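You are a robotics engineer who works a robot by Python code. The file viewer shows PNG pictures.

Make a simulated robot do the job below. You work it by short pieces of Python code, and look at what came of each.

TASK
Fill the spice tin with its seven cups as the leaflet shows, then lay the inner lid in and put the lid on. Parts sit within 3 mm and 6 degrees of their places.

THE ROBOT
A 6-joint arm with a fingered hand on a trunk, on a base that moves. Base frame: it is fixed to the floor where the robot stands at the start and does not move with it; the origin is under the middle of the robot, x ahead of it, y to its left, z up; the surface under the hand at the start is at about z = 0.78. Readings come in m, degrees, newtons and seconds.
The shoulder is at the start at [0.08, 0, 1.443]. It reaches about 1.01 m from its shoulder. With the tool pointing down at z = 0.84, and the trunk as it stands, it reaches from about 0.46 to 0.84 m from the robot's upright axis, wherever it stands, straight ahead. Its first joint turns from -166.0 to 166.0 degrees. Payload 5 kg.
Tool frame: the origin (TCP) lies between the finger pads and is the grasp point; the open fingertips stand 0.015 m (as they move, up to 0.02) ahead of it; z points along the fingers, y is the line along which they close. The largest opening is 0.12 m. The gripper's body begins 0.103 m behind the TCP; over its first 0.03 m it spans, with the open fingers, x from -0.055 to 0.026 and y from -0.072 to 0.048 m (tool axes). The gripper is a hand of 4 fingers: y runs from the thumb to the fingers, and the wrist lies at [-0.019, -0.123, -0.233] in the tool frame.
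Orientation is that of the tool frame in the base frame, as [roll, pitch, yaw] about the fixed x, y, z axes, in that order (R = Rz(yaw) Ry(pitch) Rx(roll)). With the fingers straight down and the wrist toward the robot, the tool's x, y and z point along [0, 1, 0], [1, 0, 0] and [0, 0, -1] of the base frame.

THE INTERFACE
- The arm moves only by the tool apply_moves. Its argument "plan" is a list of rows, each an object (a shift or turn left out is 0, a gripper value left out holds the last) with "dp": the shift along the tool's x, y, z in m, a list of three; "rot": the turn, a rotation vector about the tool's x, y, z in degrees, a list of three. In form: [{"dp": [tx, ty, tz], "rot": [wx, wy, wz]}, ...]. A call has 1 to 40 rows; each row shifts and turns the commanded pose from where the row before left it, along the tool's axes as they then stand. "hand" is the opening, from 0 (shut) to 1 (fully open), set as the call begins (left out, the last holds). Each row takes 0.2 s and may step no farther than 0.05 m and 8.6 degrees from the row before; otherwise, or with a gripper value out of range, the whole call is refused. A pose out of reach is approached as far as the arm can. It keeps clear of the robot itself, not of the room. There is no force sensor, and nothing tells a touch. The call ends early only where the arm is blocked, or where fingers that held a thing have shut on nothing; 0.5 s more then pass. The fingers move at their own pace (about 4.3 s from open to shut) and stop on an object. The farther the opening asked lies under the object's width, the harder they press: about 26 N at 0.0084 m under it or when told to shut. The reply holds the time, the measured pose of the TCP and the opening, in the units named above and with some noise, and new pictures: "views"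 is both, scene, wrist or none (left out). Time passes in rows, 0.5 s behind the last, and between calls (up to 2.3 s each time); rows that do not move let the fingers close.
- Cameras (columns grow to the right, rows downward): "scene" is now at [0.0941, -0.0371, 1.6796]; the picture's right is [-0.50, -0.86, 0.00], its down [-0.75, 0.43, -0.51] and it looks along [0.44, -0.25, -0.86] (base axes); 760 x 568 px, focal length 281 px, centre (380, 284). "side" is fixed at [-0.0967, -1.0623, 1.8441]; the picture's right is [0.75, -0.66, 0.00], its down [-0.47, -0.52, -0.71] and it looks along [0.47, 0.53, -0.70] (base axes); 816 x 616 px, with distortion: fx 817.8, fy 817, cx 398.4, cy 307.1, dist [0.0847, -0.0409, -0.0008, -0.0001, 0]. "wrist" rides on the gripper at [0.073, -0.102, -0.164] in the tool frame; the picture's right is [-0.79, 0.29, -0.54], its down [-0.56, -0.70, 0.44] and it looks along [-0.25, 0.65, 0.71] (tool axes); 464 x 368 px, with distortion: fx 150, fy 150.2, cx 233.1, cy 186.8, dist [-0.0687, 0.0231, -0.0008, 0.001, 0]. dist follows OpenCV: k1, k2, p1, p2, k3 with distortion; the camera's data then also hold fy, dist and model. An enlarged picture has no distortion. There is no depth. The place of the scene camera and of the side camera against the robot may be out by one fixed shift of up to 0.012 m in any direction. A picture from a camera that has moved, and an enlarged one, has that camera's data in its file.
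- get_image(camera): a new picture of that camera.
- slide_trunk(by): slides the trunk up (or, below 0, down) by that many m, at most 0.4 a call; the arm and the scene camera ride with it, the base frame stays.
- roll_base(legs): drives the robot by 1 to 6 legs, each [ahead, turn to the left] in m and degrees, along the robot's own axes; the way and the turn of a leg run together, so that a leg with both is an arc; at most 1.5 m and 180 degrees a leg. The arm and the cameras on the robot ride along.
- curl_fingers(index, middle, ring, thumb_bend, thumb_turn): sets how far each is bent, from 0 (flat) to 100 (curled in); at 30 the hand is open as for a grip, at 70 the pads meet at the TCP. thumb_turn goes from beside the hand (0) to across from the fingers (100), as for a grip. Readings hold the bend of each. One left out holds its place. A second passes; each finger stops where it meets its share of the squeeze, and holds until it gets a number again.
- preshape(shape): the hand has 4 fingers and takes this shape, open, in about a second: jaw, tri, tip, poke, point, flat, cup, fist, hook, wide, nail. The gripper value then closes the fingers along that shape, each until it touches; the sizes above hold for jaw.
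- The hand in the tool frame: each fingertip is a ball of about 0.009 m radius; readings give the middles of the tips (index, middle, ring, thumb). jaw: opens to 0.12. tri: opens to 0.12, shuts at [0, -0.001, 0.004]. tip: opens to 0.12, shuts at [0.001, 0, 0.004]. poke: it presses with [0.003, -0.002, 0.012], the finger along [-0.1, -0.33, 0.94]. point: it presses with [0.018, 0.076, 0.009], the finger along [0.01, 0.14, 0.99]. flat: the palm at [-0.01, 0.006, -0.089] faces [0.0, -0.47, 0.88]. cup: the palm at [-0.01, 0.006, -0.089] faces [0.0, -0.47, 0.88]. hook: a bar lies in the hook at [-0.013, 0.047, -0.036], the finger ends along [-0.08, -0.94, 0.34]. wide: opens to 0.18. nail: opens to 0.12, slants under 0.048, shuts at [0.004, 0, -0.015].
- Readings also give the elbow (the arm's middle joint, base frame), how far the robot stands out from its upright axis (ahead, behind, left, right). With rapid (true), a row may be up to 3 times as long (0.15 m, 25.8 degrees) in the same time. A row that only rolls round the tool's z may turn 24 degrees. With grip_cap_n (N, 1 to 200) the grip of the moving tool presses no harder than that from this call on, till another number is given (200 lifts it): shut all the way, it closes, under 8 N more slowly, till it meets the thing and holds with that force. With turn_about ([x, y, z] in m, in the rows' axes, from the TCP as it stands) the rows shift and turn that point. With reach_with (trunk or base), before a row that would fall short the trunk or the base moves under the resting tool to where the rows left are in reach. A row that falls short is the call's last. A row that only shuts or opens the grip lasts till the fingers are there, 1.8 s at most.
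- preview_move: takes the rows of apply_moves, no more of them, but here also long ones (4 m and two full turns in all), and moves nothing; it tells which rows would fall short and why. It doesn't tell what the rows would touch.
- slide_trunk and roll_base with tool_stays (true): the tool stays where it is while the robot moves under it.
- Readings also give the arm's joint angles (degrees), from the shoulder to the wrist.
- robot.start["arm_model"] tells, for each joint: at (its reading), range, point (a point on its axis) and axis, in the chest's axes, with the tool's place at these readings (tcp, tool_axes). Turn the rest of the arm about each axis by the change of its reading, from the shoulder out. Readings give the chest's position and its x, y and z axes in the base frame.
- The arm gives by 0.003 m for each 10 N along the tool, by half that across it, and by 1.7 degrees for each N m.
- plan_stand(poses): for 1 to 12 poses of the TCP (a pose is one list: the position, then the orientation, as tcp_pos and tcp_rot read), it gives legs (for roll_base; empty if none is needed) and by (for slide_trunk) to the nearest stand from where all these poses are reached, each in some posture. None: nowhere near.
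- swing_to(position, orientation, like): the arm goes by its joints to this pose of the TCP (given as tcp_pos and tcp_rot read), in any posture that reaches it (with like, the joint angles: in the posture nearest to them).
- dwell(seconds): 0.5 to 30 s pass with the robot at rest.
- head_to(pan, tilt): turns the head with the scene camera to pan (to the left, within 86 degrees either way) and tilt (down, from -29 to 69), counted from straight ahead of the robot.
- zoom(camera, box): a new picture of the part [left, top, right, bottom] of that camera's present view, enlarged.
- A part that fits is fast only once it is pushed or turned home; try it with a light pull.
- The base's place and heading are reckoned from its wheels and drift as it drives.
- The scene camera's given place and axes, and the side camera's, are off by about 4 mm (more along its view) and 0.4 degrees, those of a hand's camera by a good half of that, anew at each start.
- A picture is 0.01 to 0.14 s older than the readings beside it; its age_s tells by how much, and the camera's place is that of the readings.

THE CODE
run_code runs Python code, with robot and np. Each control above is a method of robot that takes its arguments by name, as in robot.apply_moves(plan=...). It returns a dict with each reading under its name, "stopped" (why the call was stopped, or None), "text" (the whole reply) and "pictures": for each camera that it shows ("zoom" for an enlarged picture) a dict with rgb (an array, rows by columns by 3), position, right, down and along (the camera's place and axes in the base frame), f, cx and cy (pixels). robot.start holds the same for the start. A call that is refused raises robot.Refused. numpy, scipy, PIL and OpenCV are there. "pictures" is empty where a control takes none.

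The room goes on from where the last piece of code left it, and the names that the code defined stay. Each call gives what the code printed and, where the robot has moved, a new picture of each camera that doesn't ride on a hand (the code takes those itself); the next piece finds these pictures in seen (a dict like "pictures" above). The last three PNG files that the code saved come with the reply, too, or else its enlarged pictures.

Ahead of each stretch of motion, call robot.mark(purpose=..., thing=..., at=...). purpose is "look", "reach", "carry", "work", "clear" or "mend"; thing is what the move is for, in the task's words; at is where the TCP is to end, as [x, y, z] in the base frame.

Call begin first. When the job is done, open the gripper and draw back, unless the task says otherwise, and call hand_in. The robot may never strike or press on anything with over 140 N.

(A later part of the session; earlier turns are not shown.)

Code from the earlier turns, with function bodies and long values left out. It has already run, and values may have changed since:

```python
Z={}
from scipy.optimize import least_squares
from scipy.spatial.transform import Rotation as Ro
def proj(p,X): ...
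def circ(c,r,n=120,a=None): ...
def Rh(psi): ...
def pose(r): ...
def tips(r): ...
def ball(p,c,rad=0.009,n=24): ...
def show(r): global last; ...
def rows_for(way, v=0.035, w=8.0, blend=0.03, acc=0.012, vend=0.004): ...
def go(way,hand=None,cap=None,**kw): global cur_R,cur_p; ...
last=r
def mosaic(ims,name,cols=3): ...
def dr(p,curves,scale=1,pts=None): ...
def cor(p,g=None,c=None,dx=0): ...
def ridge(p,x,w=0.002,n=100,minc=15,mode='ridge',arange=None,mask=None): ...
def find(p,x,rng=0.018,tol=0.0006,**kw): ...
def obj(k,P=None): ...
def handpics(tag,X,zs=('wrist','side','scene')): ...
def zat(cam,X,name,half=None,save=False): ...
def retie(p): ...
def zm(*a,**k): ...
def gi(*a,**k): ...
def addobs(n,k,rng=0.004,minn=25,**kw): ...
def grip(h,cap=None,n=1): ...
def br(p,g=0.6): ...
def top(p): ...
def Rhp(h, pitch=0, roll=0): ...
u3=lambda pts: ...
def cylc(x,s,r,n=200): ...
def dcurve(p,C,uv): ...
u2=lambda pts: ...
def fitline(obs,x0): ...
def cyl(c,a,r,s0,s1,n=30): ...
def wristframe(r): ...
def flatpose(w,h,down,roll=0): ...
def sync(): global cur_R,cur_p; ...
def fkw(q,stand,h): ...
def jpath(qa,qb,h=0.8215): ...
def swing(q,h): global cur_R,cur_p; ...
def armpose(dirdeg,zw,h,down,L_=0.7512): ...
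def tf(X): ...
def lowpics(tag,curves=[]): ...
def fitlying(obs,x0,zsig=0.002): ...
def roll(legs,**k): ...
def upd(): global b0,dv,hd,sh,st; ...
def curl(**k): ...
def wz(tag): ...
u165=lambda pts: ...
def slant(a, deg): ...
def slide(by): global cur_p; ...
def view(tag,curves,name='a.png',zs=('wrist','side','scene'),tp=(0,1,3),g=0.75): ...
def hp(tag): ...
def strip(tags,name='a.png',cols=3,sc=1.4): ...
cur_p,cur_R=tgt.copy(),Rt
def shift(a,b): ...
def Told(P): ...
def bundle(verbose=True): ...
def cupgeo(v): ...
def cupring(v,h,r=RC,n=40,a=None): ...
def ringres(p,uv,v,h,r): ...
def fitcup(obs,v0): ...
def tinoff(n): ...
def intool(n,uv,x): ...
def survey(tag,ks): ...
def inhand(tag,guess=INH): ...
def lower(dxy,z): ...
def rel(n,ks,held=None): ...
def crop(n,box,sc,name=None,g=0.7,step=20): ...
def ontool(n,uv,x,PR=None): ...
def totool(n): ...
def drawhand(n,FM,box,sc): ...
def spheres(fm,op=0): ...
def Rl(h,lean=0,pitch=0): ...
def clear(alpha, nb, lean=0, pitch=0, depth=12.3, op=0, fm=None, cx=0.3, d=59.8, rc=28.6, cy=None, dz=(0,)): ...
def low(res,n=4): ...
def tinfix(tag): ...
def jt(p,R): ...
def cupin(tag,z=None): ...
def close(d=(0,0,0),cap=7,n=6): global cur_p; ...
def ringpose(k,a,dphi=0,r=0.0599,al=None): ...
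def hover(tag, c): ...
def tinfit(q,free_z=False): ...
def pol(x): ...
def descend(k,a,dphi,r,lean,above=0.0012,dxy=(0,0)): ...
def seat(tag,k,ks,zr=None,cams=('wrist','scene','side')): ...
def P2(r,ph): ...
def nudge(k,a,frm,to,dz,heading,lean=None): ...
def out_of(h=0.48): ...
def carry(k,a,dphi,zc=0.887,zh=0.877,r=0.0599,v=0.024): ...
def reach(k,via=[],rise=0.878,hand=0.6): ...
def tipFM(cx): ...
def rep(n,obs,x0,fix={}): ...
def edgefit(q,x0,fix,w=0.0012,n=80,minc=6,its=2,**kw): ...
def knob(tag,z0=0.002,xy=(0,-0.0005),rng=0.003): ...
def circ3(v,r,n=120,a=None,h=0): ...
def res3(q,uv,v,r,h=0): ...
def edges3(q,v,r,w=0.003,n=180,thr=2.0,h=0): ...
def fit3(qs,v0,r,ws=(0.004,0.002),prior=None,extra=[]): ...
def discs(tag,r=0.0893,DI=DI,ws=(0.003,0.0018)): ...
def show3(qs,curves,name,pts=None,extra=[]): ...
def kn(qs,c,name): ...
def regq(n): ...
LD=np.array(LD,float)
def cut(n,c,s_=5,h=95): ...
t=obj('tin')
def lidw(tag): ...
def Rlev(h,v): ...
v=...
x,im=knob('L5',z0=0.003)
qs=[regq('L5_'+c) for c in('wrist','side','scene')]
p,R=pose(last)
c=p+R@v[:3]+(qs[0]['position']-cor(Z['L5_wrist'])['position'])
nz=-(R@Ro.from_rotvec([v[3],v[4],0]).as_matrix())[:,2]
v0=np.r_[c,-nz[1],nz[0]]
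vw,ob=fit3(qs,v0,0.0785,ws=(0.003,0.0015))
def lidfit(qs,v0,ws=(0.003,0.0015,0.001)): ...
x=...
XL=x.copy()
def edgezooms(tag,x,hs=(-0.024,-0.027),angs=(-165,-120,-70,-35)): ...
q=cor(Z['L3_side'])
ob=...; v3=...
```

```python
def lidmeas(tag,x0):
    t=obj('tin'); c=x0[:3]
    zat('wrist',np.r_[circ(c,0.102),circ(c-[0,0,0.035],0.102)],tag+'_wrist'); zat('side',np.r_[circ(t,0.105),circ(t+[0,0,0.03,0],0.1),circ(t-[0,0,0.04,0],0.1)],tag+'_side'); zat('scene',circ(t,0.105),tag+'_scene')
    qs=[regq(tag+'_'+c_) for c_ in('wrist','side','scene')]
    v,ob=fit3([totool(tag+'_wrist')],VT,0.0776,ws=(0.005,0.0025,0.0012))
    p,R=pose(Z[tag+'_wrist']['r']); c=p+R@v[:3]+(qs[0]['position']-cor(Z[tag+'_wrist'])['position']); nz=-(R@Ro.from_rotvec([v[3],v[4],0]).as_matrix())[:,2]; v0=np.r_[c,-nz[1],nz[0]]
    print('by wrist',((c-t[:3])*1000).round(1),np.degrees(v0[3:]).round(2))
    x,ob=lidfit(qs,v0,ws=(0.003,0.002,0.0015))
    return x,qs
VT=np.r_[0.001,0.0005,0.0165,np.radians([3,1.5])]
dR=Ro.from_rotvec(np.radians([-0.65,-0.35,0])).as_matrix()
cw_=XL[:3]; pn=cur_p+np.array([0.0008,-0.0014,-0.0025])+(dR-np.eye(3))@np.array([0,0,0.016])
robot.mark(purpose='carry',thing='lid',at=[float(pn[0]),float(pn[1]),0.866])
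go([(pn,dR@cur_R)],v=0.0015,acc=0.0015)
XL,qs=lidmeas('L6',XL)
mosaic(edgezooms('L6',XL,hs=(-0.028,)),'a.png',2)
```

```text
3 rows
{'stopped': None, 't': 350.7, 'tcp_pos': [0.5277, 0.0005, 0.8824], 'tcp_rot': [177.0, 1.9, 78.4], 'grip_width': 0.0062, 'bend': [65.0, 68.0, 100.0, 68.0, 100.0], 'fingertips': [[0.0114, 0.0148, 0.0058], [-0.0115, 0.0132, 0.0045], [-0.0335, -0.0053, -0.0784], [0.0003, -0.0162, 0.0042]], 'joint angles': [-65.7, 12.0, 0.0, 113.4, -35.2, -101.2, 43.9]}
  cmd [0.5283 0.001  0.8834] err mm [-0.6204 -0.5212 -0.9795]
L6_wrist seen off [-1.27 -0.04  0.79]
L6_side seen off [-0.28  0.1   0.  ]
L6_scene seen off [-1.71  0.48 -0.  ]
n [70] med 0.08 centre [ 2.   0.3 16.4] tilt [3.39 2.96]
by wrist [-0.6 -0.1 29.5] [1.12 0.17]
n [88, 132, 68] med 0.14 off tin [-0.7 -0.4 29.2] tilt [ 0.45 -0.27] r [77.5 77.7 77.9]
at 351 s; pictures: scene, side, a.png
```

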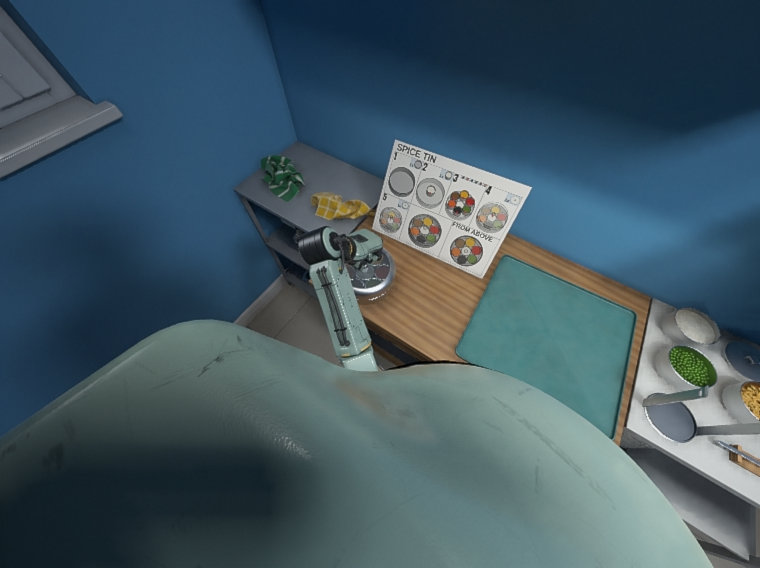

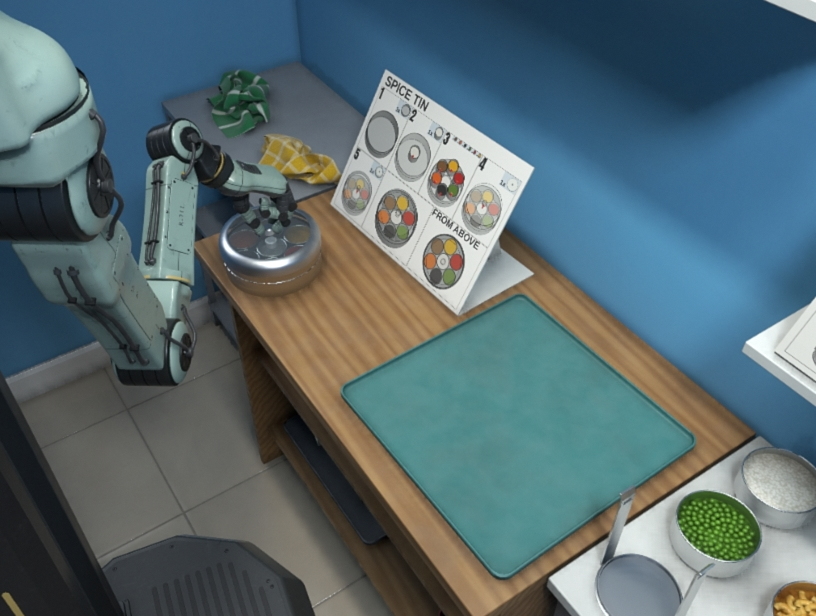

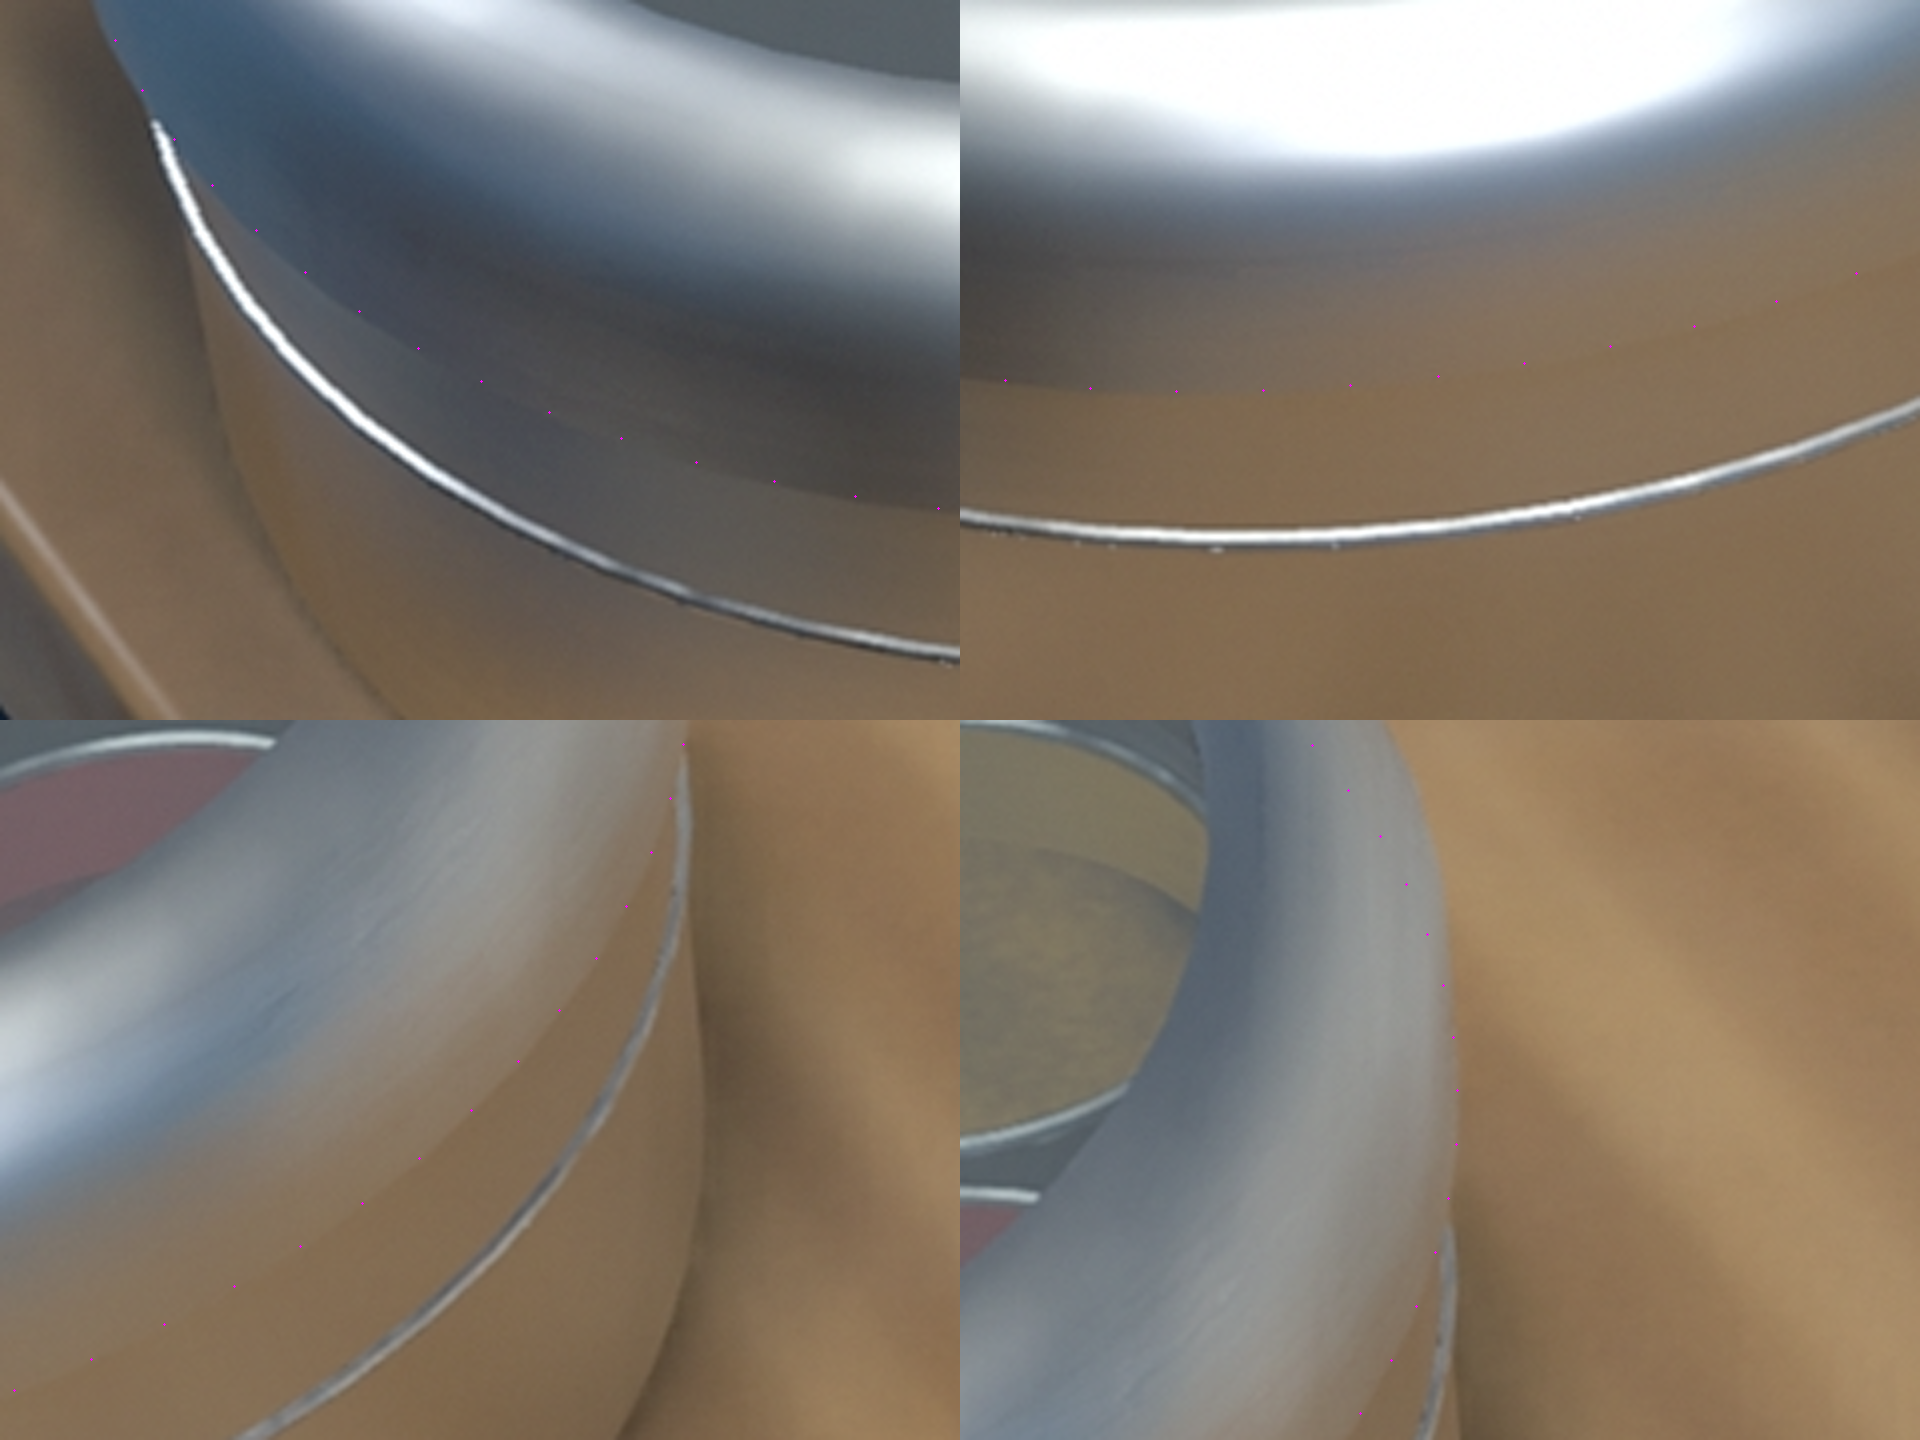

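```python
VT=np.r_[0.002,0.0003,0.0164,np.radians([3.4,2.7])]
go([(cur_p+np.array([0.0002,0.0,-0.008]),cur_R)],v=0.002,acc=0.0015,vend=0.0015)
XL,qs=lidmeas('L7',XL)
mosaic(edgezooms('L7',XL,hs=(-0.028,)),'a.png',2)
show3(qs,[circ3(XL[:5],0.0776,40)],'b.png')
```

```text
5 rows
{'stopped': None, 't': 352.1, 'tcp_pos': [0.5282, 0.0026, 0.8744], 'tcp_rot': [177.0, 1.9, 78.4], 'grip_width': 0.0062, 'bend': [65.0, 68.0, 100.0, 68.0, 100.0], 'fingertips': [[0.0114, 0.0148, 0.0058], [-0.0115, 0.0132, 0.0045], [-0.0335, -0.0053, -0.0784], [0.0003, -0.0162, 0.0042]], 'joint angles': [-65.6, 11.5, 0.0, 112.6, -35.0, -100.0, 44.7]}
  cmd [0.5285 0.001  0.8754] err mm [-0.3204  1.5788 -0.9795]
L7_wrist seen off [-1.18  1.53  1.13]
L7_side seen off [-0.28  0.13  0.  ]
L7_scene seen off [-1.65  0.56  0.  ]
n [66] med 0.05 centre [ 1.9  0.4 15.4] tilt [2.63 2.52]
by wrist [-0.1  0.5 22.2] [ 0.53 -0.49]
n [84, 117, 72] med 0.13 off tin [-0.2  0.3 21. ] tilt [ 0.8  -0.38] r [77.6 77.8 78. ]
at 352 s; pictures: scene, side, a.png, b.png
```

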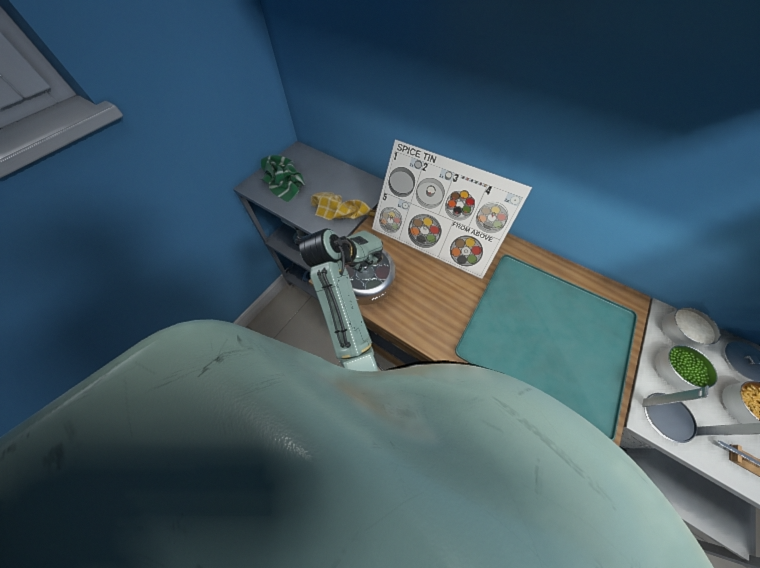

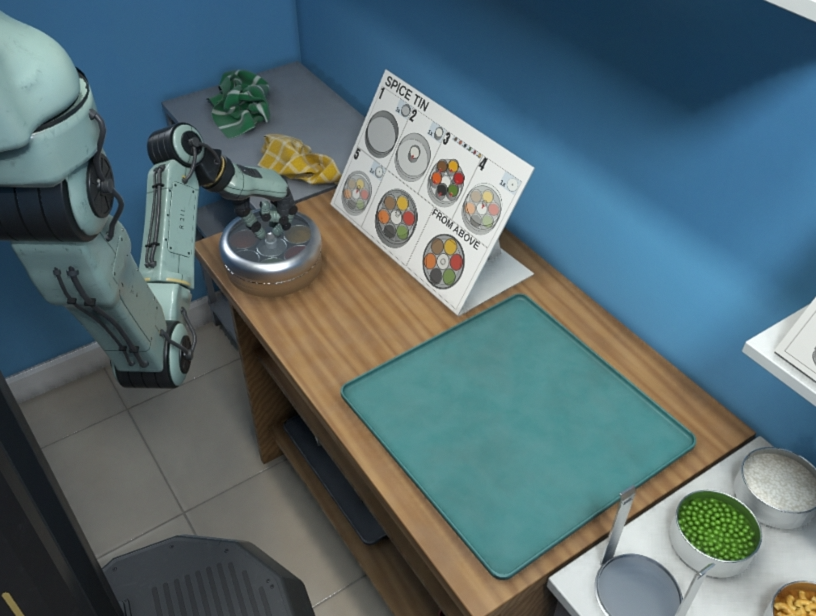

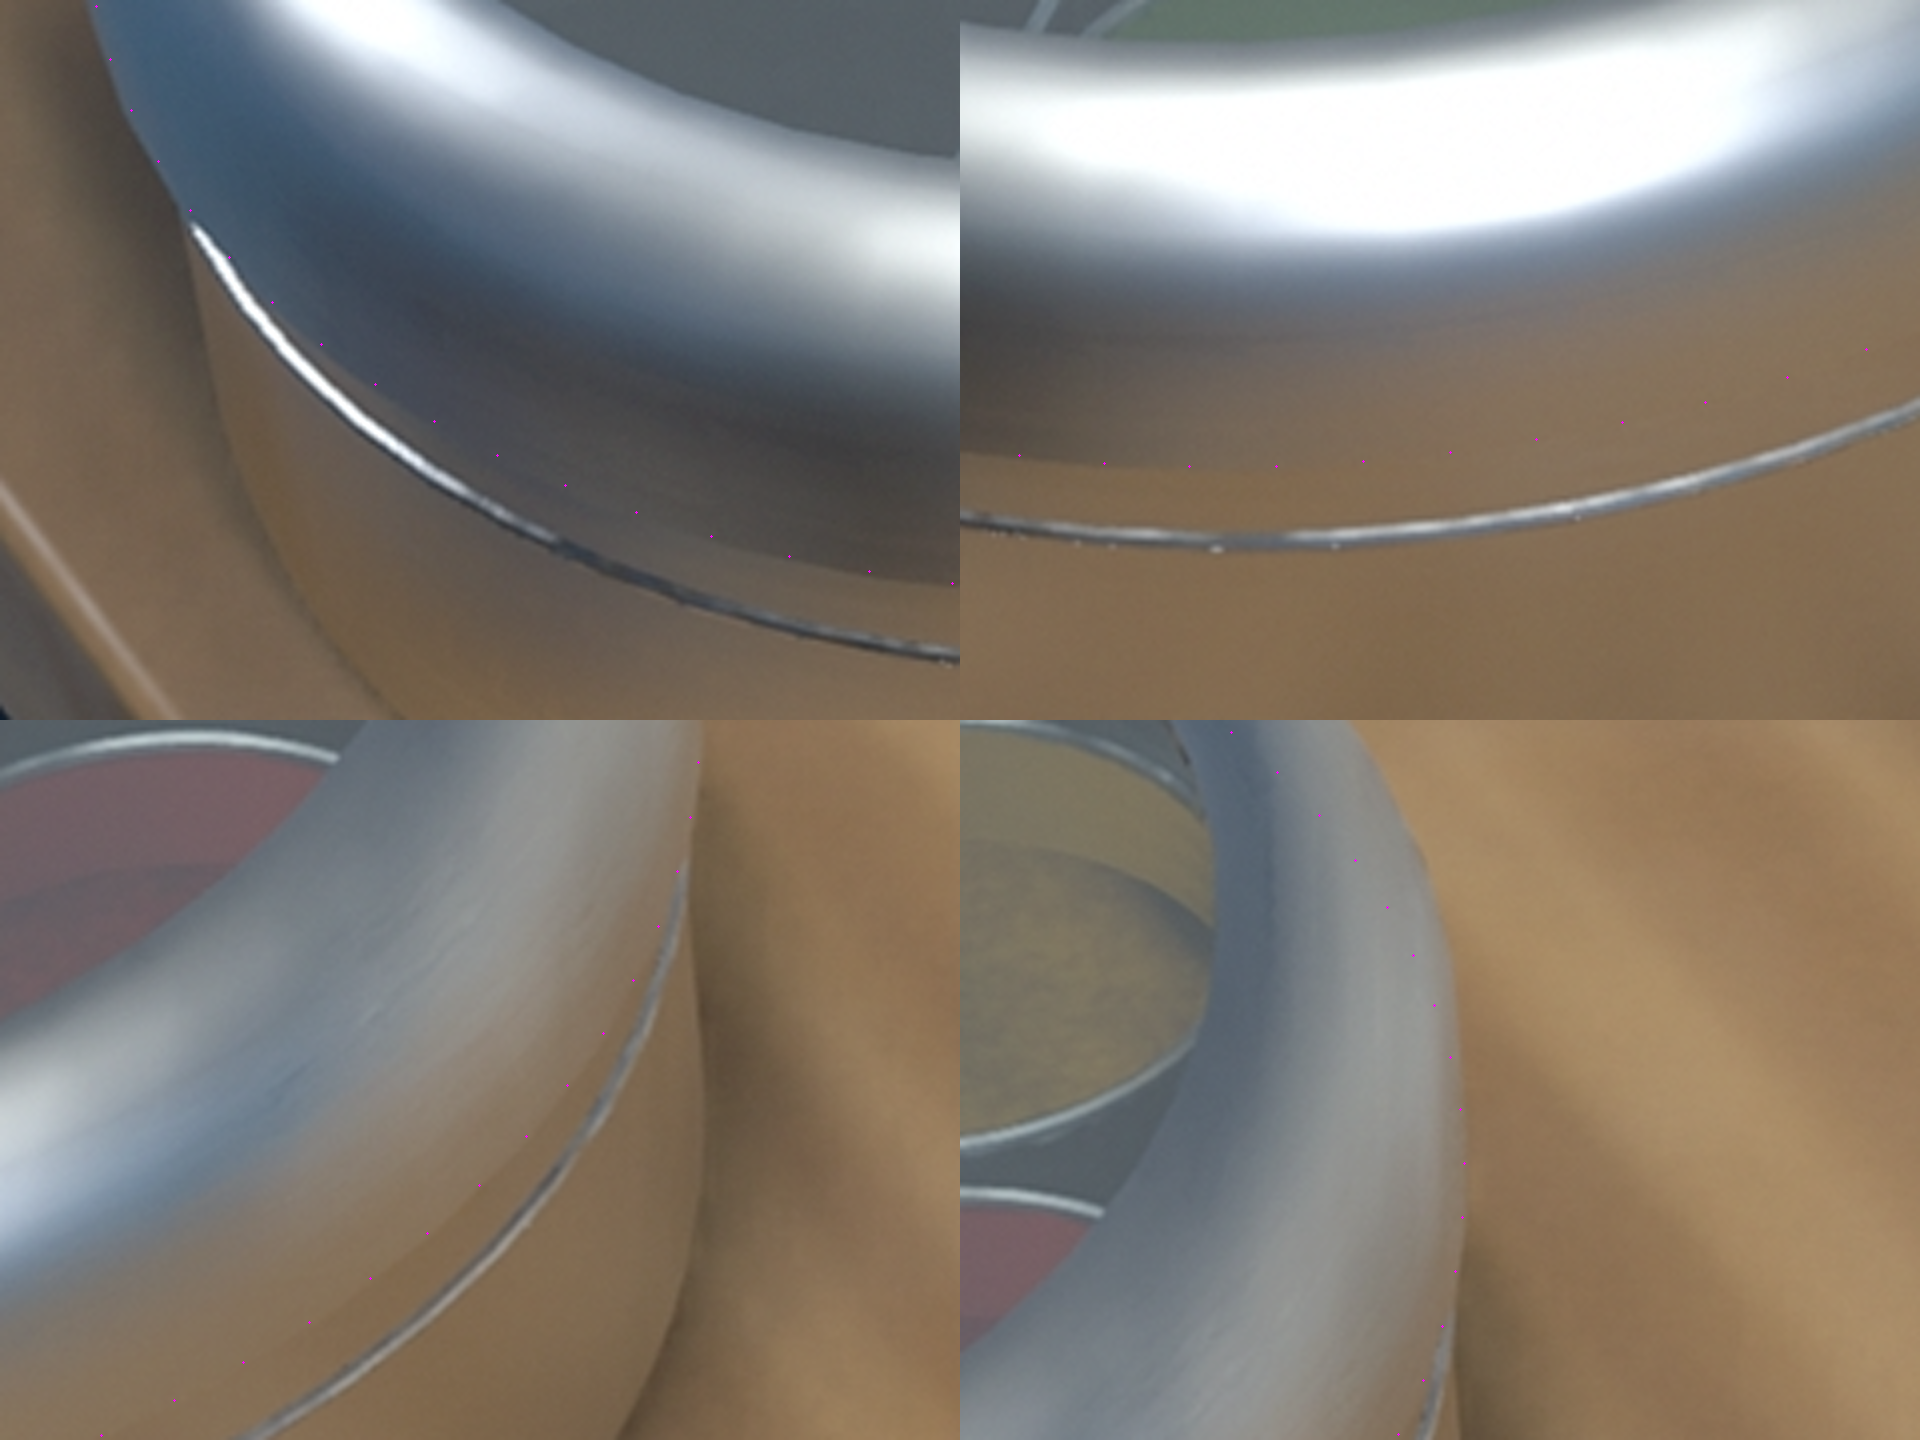

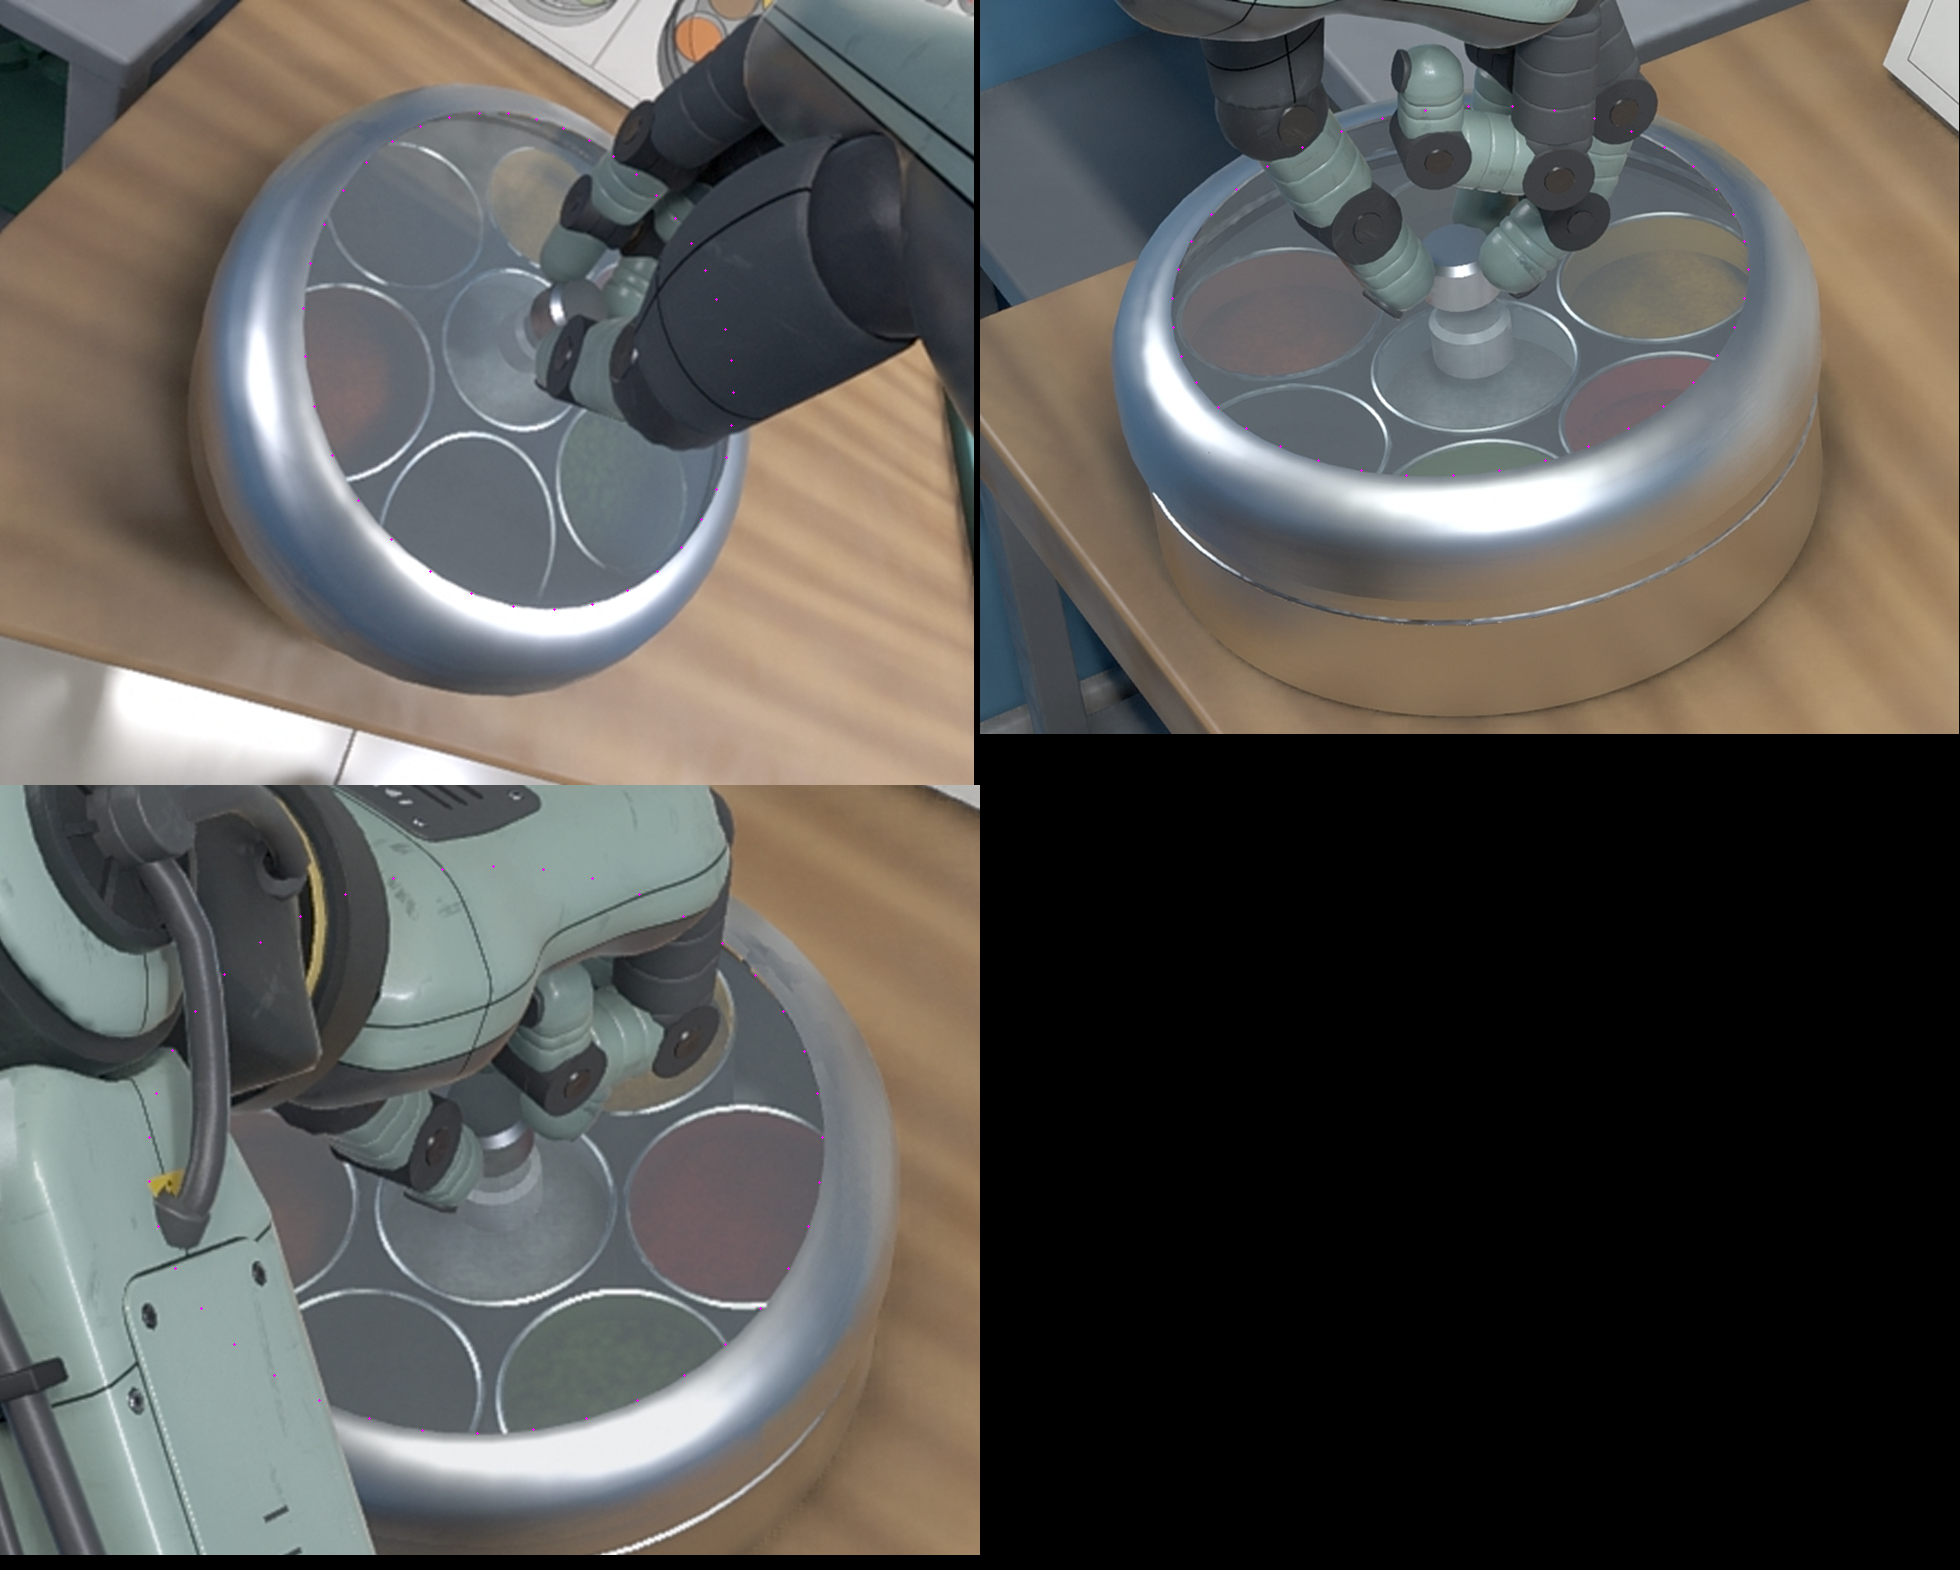

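```python
robot.mark(purpose='work',thing='lid',at=(cur_p+[0,0,-0.014]).tolist())
go([(cur_p+np.array([0.0,-0.0002,-0.009]),cur_R)],v=0.002,acc=0.0015,vend=0.0012)
XL,qs=lidmeas('L8',XL)
mosaic(edgezooms('L8',XL,hs=(-0.028,)),'a.png',2)
show3(qs,[circ3(XL[:5],0.0776,40)],'b.png')
```

```text
6 rows
{'stopped': None, 't': 353.4, 'tcp_pos': [0.5301, 0.0004, 0.8667], 'tcp_rot': [176.8, 2.3, 78.2], 'grip_width': 0.0063, 'bend': [65.0, 68.0, 100.0, 68.0, 100.0], 'fingertips': [[0.0114, 0.0148, 0.0058], [-0.0115, 0.0132, 0.0045], [-0.0335, -0.0053, -0.0784], [0.0003, -0.0162, 0.0042]], 'joint angles': [-65.7, 11.1, 0.0, 111.7, -35.3, -99.1, 45.2]}
  cmd [0.5285 0.0008 0.8664] err mm [ 1.5796 -0.4212  0.3205]
L8_wrist seen off [ 0.43  0.43 -0.03]
L8_side seen off [-0.28  0.11  0.  ]
L8_scene seen off [-1.63  0.62  0.  ]
n [64] med 0.04 centre [ 1.8  0.4 15.5] tilt [3.02 1.79]
by wrist [ 0.1 -0.9 15.5] [-0.54 -0.07]
n [87, 115, 64] med 0.09 off tin [-0.  -1.  14.9] tilt [ 0.01 -0.06] r [77.6 77.8 77.9]
at 353 s; pictures: scene, side, a.png, b.png
```

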